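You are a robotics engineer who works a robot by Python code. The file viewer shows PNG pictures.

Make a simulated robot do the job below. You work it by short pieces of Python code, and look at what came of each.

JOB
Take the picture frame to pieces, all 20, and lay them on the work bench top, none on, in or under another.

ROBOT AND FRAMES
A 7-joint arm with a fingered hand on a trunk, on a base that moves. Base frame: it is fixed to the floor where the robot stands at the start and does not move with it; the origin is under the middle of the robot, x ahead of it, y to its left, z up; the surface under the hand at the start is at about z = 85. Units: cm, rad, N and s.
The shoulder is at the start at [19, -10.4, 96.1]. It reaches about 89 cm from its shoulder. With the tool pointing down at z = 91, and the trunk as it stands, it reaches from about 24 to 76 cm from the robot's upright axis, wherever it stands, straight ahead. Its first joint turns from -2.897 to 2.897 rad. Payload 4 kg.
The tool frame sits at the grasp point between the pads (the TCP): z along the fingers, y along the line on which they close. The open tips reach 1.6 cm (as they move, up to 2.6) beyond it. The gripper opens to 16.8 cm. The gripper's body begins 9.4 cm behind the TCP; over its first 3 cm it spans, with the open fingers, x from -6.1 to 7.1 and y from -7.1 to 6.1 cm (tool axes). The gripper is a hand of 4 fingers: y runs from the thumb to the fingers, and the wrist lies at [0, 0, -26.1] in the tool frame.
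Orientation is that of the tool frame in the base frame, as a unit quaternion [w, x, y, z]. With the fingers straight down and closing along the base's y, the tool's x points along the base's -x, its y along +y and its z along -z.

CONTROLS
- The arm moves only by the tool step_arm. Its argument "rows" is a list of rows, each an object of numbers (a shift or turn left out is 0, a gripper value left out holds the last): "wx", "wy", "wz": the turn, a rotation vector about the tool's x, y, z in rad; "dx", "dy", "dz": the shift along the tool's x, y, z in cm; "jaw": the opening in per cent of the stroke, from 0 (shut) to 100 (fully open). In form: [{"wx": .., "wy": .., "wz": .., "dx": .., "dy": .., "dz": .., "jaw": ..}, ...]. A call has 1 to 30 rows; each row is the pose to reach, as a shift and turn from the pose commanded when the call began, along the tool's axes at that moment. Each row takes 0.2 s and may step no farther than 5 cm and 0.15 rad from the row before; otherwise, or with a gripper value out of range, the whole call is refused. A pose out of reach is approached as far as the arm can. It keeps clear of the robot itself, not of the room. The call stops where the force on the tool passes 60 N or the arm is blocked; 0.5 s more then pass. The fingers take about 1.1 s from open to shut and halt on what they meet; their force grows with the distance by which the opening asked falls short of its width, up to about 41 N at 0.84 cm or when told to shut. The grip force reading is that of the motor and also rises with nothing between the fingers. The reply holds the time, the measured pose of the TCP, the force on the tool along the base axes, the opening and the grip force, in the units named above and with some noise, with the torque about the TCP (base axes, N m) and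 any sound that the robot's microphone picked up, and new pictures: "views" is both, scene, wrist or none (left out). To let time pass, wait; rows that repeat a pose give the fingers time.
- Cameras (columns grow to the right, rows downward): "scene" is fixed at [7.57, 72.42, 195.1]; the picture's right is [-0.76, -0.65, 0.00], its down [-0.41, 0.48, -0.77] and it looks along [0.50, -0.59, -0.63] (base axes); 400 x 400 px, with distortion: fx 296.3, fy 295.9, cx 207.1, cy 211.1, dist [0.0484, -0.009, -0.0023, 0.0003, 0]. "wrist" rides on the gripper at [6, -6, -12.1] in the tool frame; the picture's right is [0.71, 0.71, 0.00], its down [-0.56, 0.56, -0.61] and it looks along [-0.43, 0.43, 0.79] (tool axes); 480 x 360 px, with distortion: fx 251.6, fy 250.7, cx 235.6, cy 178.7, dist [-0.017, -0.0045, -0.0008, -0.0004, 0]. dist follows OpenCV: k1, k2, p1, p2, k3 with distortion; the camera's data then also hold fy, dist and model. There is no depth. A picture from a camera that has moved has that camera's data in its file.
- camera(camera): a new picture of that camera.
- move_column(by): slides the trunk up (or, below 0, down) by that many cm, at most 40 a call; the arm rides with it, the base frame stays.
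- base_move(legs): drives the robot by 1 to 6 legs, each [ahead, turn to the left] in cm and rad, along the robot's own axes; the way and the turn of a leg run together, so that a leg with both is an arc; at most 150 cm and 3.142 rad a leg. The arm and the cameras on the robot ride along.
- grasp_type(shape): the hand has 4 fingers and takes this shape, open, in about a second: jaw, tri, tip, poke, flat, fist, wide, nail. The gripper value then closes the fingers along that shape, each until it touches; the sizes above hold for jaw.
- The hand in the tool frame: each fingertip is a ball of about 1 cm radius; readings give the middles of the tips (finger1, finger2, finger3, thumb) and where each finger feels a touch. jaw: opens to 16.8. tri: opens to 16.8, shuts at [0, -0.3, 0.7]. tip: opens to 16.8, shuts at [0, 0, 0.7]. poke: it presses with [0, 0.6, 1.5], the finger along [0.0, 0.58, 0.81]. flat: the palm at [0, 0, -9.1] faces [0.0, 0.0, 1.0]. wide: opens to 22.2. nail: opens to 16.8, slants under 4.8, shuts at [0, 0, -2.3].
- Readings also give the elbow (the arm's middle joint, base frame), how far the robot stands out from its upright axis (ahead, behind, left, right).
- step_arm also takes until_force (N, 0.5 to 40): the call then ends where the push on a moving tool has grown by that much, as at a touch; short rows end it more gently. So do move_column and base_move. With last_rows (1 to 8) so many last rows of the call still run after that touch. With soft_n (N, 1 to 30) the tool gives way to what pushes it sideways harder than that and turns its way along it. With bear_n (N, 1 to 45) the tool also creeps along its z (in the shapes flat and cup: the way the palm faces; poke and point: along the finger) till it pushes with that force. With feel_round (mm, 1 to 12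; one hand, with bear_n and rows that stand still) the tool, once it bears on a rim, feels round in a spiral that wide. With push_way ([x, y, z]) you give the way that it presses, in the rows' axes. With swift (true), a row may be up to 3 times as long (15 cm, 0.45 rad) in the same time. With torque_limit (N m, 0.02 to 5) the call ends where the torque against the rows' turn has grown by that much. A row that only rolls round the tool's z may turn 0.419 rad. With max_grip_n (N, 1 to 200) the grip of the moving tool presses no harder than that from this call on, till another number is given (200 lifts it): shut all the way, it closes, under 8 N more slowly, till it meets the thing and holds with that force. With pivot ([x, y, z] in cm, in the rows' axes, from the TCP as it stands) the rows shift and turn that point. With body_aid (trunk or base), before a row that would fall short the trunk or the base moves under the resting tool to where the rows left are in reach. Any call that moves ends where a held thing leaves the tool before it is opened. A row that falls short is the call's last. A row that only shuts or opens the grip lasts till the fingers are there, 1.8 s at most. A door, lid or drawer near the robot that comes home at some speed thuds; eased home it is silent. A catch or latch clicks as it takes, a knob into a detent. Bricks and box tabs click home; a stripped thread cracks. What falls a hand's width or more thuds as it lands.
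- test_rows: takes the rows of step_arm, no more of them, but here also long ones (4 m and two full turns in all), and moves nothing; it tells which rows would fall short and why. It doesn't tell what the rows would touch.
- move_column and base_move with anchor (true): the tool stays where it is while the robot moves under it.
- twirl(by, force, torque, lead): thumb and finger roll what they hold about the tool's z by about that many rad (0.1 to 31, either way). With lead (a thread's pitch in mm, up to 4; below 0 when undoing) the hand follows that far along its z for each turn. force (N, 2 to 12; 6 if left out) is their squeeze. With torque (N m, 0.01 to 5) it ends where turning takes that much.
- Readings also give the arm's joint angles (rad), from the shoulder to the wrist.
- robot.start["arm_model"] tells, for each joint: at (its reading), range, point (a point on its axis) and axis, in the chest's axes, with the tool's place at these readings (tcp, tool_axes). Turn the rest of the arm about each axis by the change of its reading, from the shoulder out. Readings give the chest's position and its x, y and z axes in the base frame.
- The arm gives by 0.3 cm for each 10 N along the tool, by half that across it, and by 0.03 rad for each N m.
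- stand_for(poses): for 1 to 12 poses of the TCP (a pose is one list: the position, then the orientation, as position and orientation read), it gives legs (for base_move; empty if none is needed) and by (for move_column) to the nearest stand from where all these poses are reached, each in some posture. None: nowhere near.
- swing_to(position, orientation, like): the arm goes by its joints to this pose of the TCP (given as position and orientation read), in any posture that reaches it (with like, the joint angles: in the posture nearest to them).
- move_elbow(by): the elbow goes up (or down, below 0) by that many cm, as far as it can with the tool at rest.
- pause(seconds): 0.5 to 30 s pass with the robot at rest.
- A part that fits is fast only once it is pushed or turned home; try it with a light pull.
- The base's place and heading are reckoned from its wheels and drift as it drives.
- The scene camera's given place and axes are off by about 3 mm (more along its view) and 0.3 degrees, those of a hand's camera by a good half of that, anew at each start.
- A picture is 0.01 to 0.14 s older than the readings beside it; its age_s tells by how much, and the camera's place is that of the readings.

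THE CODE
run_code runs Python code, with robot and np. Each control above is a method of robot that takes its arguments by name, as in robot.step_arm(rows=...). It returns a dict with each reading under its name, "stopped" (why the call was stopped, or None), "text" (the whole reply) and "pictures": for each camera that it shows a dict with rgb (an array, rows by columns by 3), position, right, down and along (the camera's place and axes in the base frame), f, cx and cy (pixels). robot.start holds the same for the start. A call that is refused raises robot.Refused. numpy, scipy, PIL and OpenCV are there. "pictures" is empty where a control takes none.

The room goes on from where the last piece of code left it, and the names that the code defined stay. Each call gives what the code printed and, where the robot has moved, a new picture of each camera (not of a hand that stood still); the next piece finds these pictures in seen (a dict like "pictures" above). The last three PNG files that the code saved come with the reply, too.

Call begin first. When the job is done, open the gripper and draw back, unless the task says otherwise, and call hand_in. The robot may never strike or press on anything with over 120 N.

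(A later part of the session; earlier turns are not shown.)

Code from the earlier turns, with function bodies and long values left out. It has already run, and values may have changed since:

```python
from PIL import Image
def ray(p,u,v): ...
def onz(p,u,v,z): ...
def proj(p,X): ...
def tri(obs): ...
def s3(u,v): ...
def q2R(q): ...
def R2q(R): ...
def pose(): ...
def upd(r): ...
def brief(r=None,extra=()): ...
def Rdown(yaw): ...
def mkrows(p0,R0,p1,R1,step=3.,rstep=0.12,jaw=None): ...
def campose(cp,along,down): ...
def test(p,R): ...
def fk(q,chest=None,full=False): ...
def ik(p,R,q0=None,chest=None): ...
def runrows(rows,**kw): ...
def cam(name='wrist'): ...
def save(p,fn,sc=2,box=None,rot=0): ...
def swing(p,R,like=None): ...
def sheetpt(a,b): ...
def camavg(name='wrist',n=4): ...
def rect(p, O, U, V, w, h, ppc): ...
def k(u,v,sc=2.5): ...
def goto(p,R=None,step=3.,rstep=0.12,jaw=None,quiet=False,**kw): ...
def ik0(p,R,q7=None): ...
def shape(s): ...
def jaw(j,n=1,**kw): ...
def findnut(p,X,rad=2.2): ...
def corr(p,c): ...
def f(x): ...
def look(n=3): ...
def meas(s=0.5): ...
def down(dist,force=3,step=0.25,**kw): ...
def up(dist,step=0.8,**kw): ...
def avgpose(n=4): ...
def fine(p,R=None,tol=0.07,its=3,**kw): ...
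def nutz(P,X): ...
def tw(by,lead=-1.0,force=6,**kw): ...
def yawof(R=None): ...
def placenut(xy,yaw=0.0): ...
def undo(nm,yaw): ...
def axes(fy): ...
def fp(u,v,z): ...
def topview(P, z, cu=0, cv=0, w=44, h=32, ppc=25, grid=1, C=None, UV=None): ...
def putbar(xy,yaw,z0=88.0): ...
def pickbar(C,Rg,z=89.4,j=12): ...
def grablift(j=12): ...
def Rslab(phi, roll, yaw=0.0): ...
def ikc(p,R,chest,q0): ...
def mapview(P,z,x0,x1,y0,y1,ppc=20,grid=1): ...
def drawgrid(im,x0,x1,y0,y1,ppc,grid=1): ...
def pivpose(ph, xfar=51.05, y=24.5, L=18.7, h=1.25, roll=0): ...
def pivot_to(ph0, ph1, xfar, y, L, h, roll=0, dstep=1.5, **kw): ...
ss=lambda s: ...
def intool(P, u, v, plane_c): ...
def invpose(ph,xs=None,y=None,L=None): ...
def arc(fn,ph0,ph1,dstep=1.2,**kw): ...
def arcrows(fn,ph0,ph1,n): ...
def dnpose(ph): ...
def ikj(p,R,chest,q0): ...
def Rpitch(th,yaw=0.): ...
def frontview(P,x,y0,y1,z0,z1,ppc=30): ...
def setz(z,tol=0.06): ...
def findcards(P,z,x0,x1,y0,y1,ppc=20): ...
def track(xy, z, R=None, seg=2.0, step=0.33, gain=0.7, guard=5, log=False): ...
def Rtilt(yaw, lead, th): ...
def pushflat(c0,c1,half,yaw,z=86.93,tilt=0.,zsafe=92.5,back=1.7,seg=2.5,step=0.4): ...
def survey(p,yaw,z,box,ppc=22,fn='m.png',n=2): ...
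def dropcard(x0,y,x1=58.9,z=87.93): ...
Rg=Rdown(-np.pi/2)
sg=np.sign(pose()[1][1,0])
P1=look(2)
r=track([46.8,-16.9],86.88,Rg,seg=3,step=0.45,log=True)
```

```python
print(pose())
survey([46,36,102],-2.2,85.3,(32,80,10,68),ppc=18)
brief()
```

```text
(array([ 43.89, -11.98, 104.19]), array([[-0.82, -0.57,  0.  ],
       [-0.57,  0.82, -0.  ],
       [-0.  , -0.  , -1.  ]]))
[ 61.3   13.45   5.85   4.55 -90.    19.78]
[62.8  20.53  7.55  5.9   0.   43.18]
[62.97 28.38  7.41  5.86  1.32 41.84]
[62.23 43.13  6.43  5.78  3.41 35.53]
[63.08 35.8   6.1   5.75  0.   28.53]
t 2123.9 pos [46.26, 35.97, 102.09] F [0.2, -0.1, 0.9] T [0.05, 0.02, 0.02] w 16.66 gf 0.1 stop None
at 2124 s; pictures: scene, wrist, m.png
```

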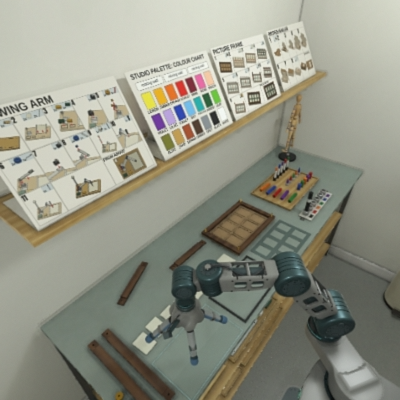

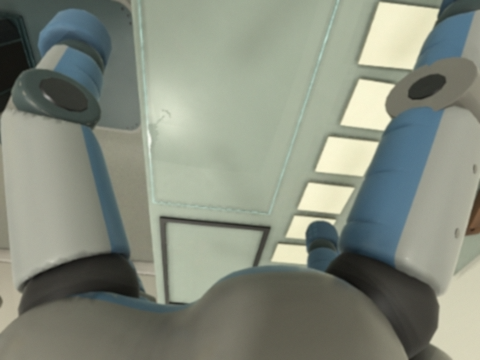

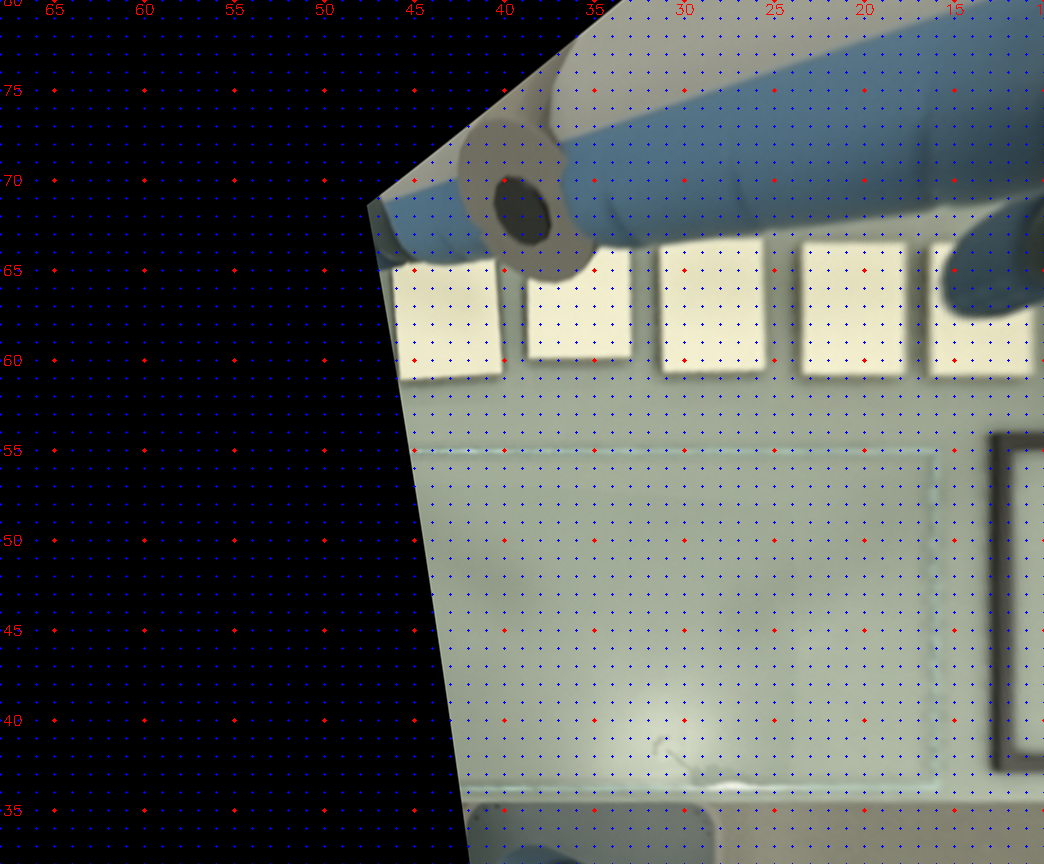

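```python
survey([46,52,102],-2.2,85.3,(32,80,15,68),ppc=18)
P=look(3)
save(P,'w.png',2)
brief()
```

```text
[62.14 21.11  6.59  4.88  1.05 27.84]
[ 60.99  28.32   5.89   3.7  -88.03  17.68]
[62.54 43.06  7.4   5.8   3.81 41.35]
[63.57 35.76  7.38  5.89  1.47 41.49]
t 2125.5 pos [45.86, 51.86, 101.87] F [0.1, 0.4, -0.2] T [-0.02, 0.0, -0.01] w 16.66 gf 0.0 stop None
at 2125 s; pictures: scene, wrist, m.png, w.png
```

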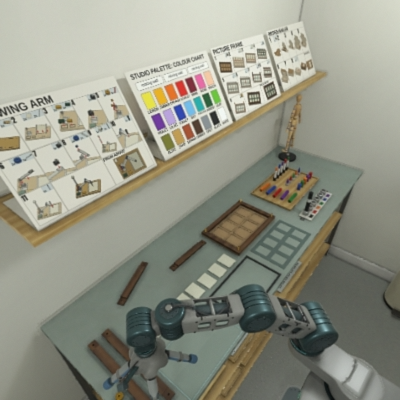

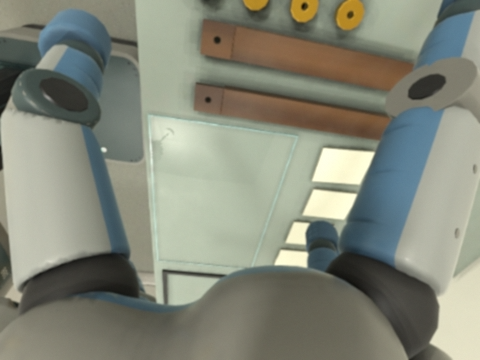

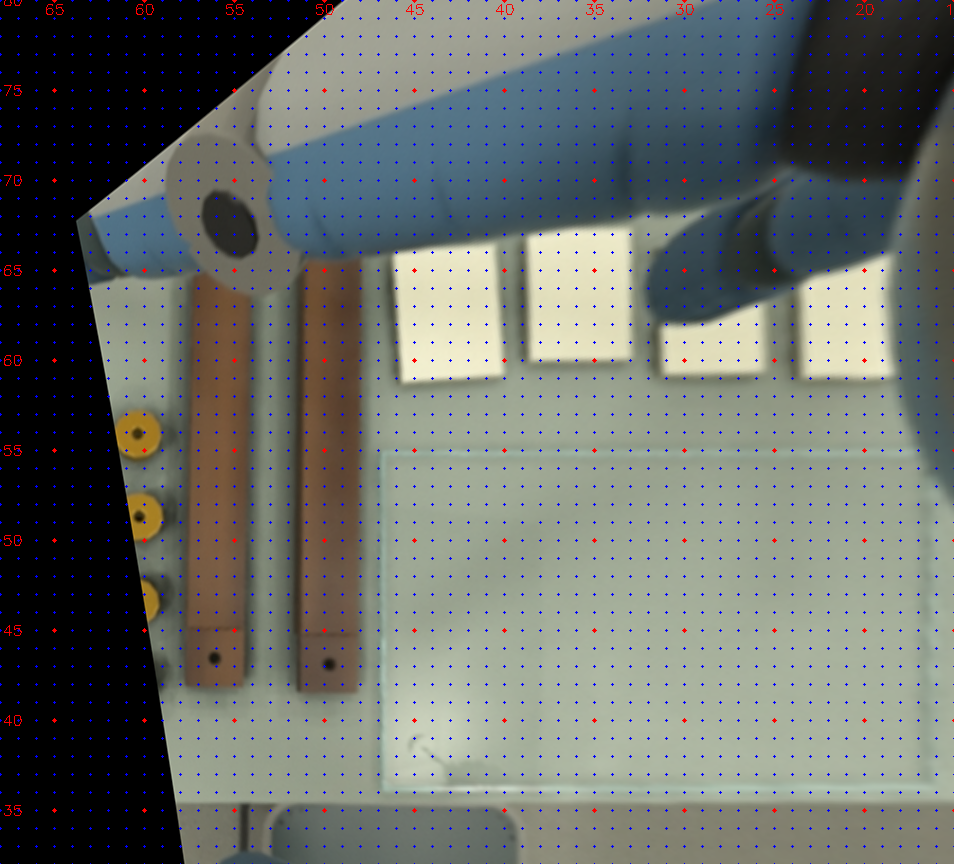

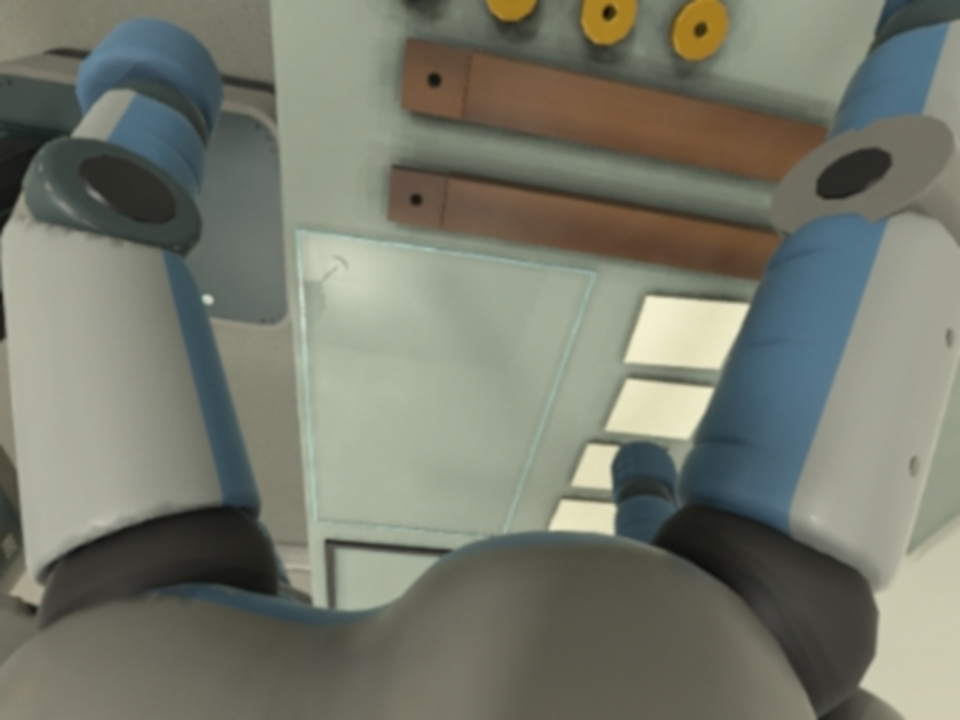

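```python
p,R=pose()
goto([44,30,107],R,quiet=True)
brief()
upd(robot.base_move(legs=[[-22,0]]))
brief()
S=camavg('scene',6)
save(S,'s.png',3)
save(S,'s2.png',4,(30,140,380,400))
```

```text
t 2127.6 pos [44.13, 30.08, 106.91] F [-0.7, 0.1, -0.6] T [-0.02, 0.0, 0.03] w 16.66 gf 0.0 stop None
t 2129.4 pos [22.0, 30.31, 107.02] F [-0.1, 0.2, -0.8] T [-0.01, -0.02, 0.02] w 16.66 gf 0.1 stop None
at 2129 s; pictures: scene, wrist, s.png, s2.png
```

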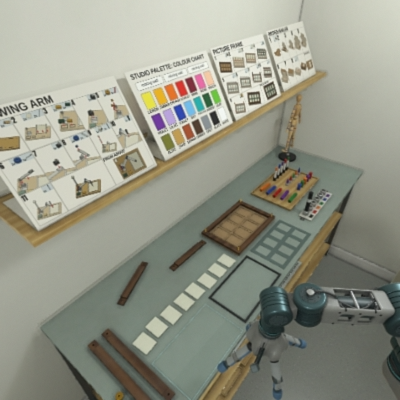

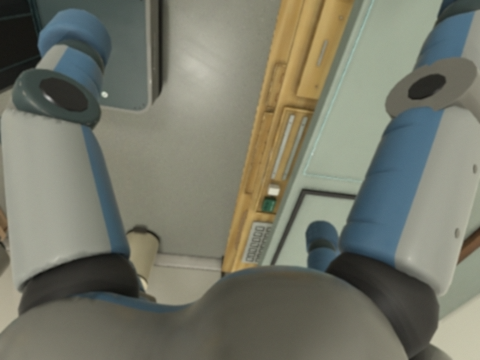

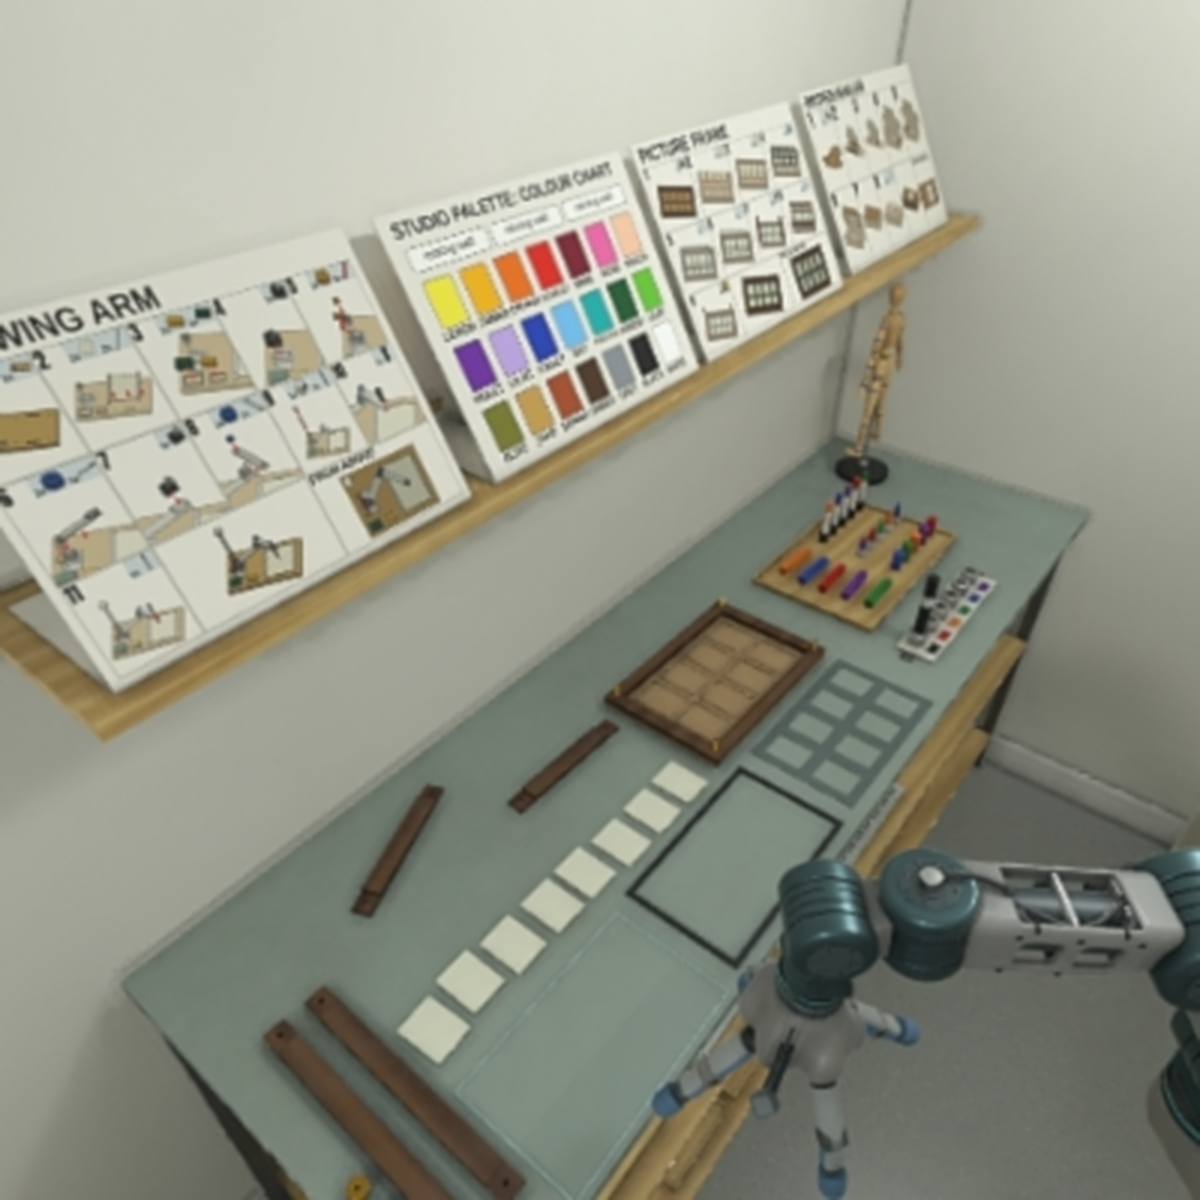

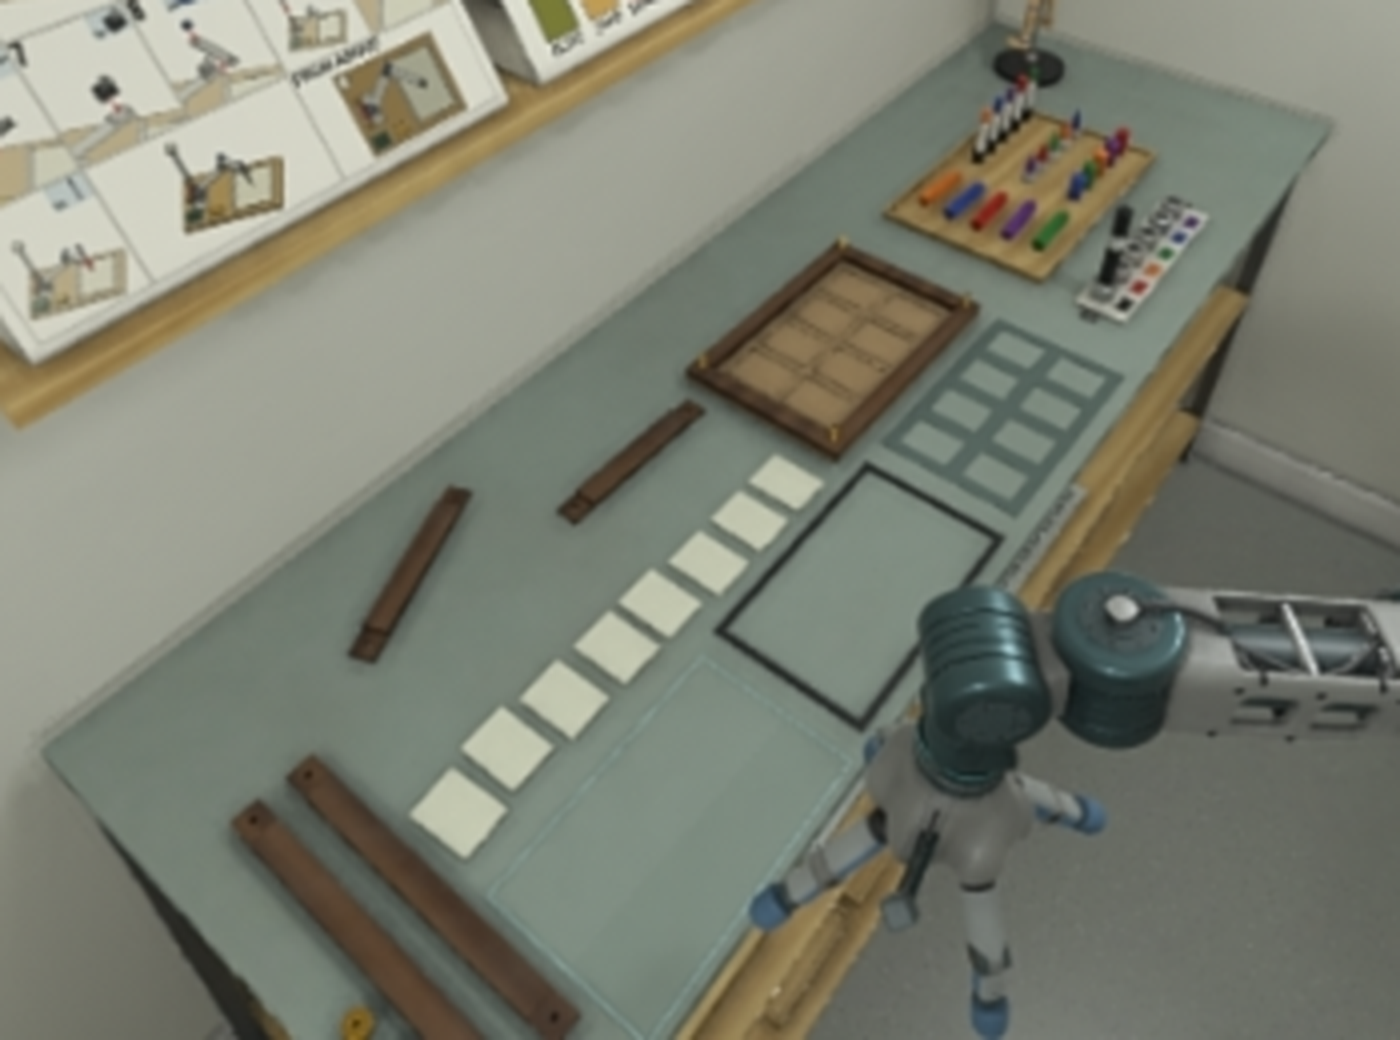

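```python
upd(robot.base_move(legs=[[22,0]]))
p,R=pose()
goto([46,60,105],R,quiet=True)
brief()
P=look(3)
save(P,'w.png',2)
goto([44,30,107],R,quiet=True)
upd(robot.base_move(legs=[[-25,0]]))
brief()
```

```text
t 2133.9 pos [46.23, 59.78, 105.0] F [0.9, 0.7, 0.0] T [0.02, -0.01, 0.0] w 16.66 gf 0.2 stop None
t 2138.4 pos [18.69, 30.95, 107.04] F [-1.1, 0.4, -0.1] T [-0.01, 0.01, 0.01] w 16.66 gf 0.1 stop None
at 2138 s; pictures: scene, wrist, w.png
```

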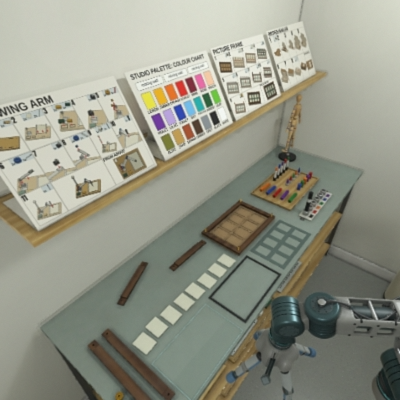

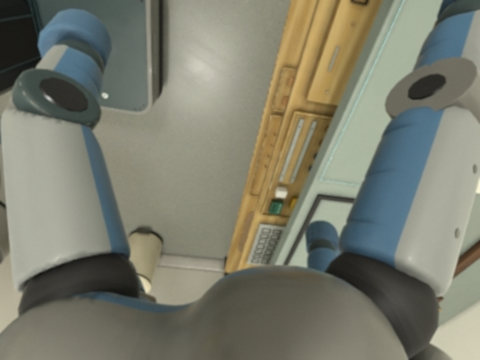

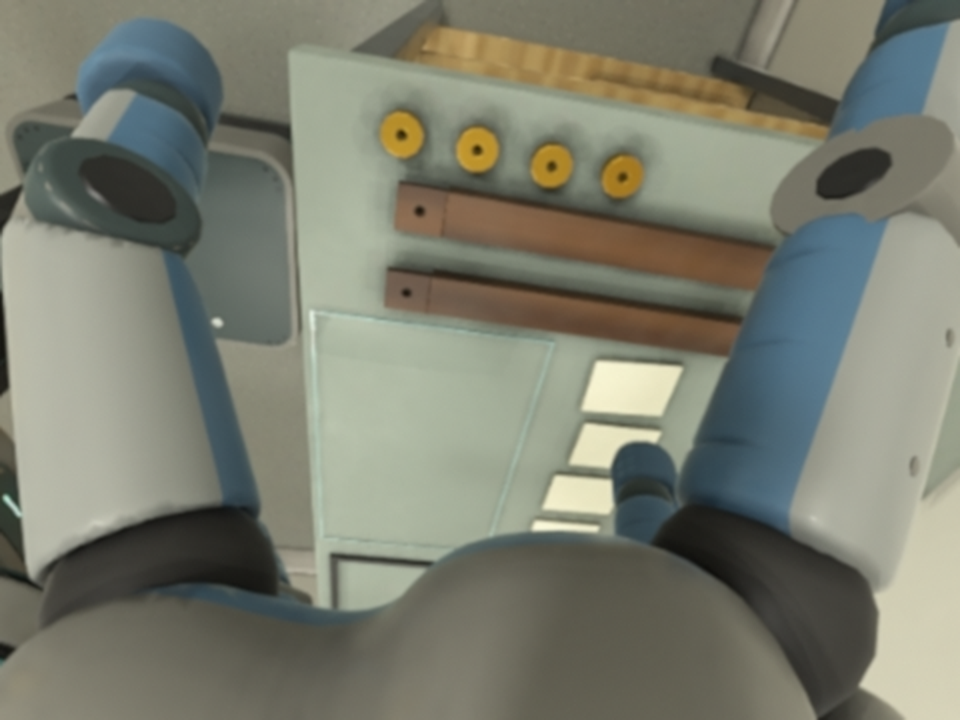

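Request:
hand_in()

```text
Handed in.
```

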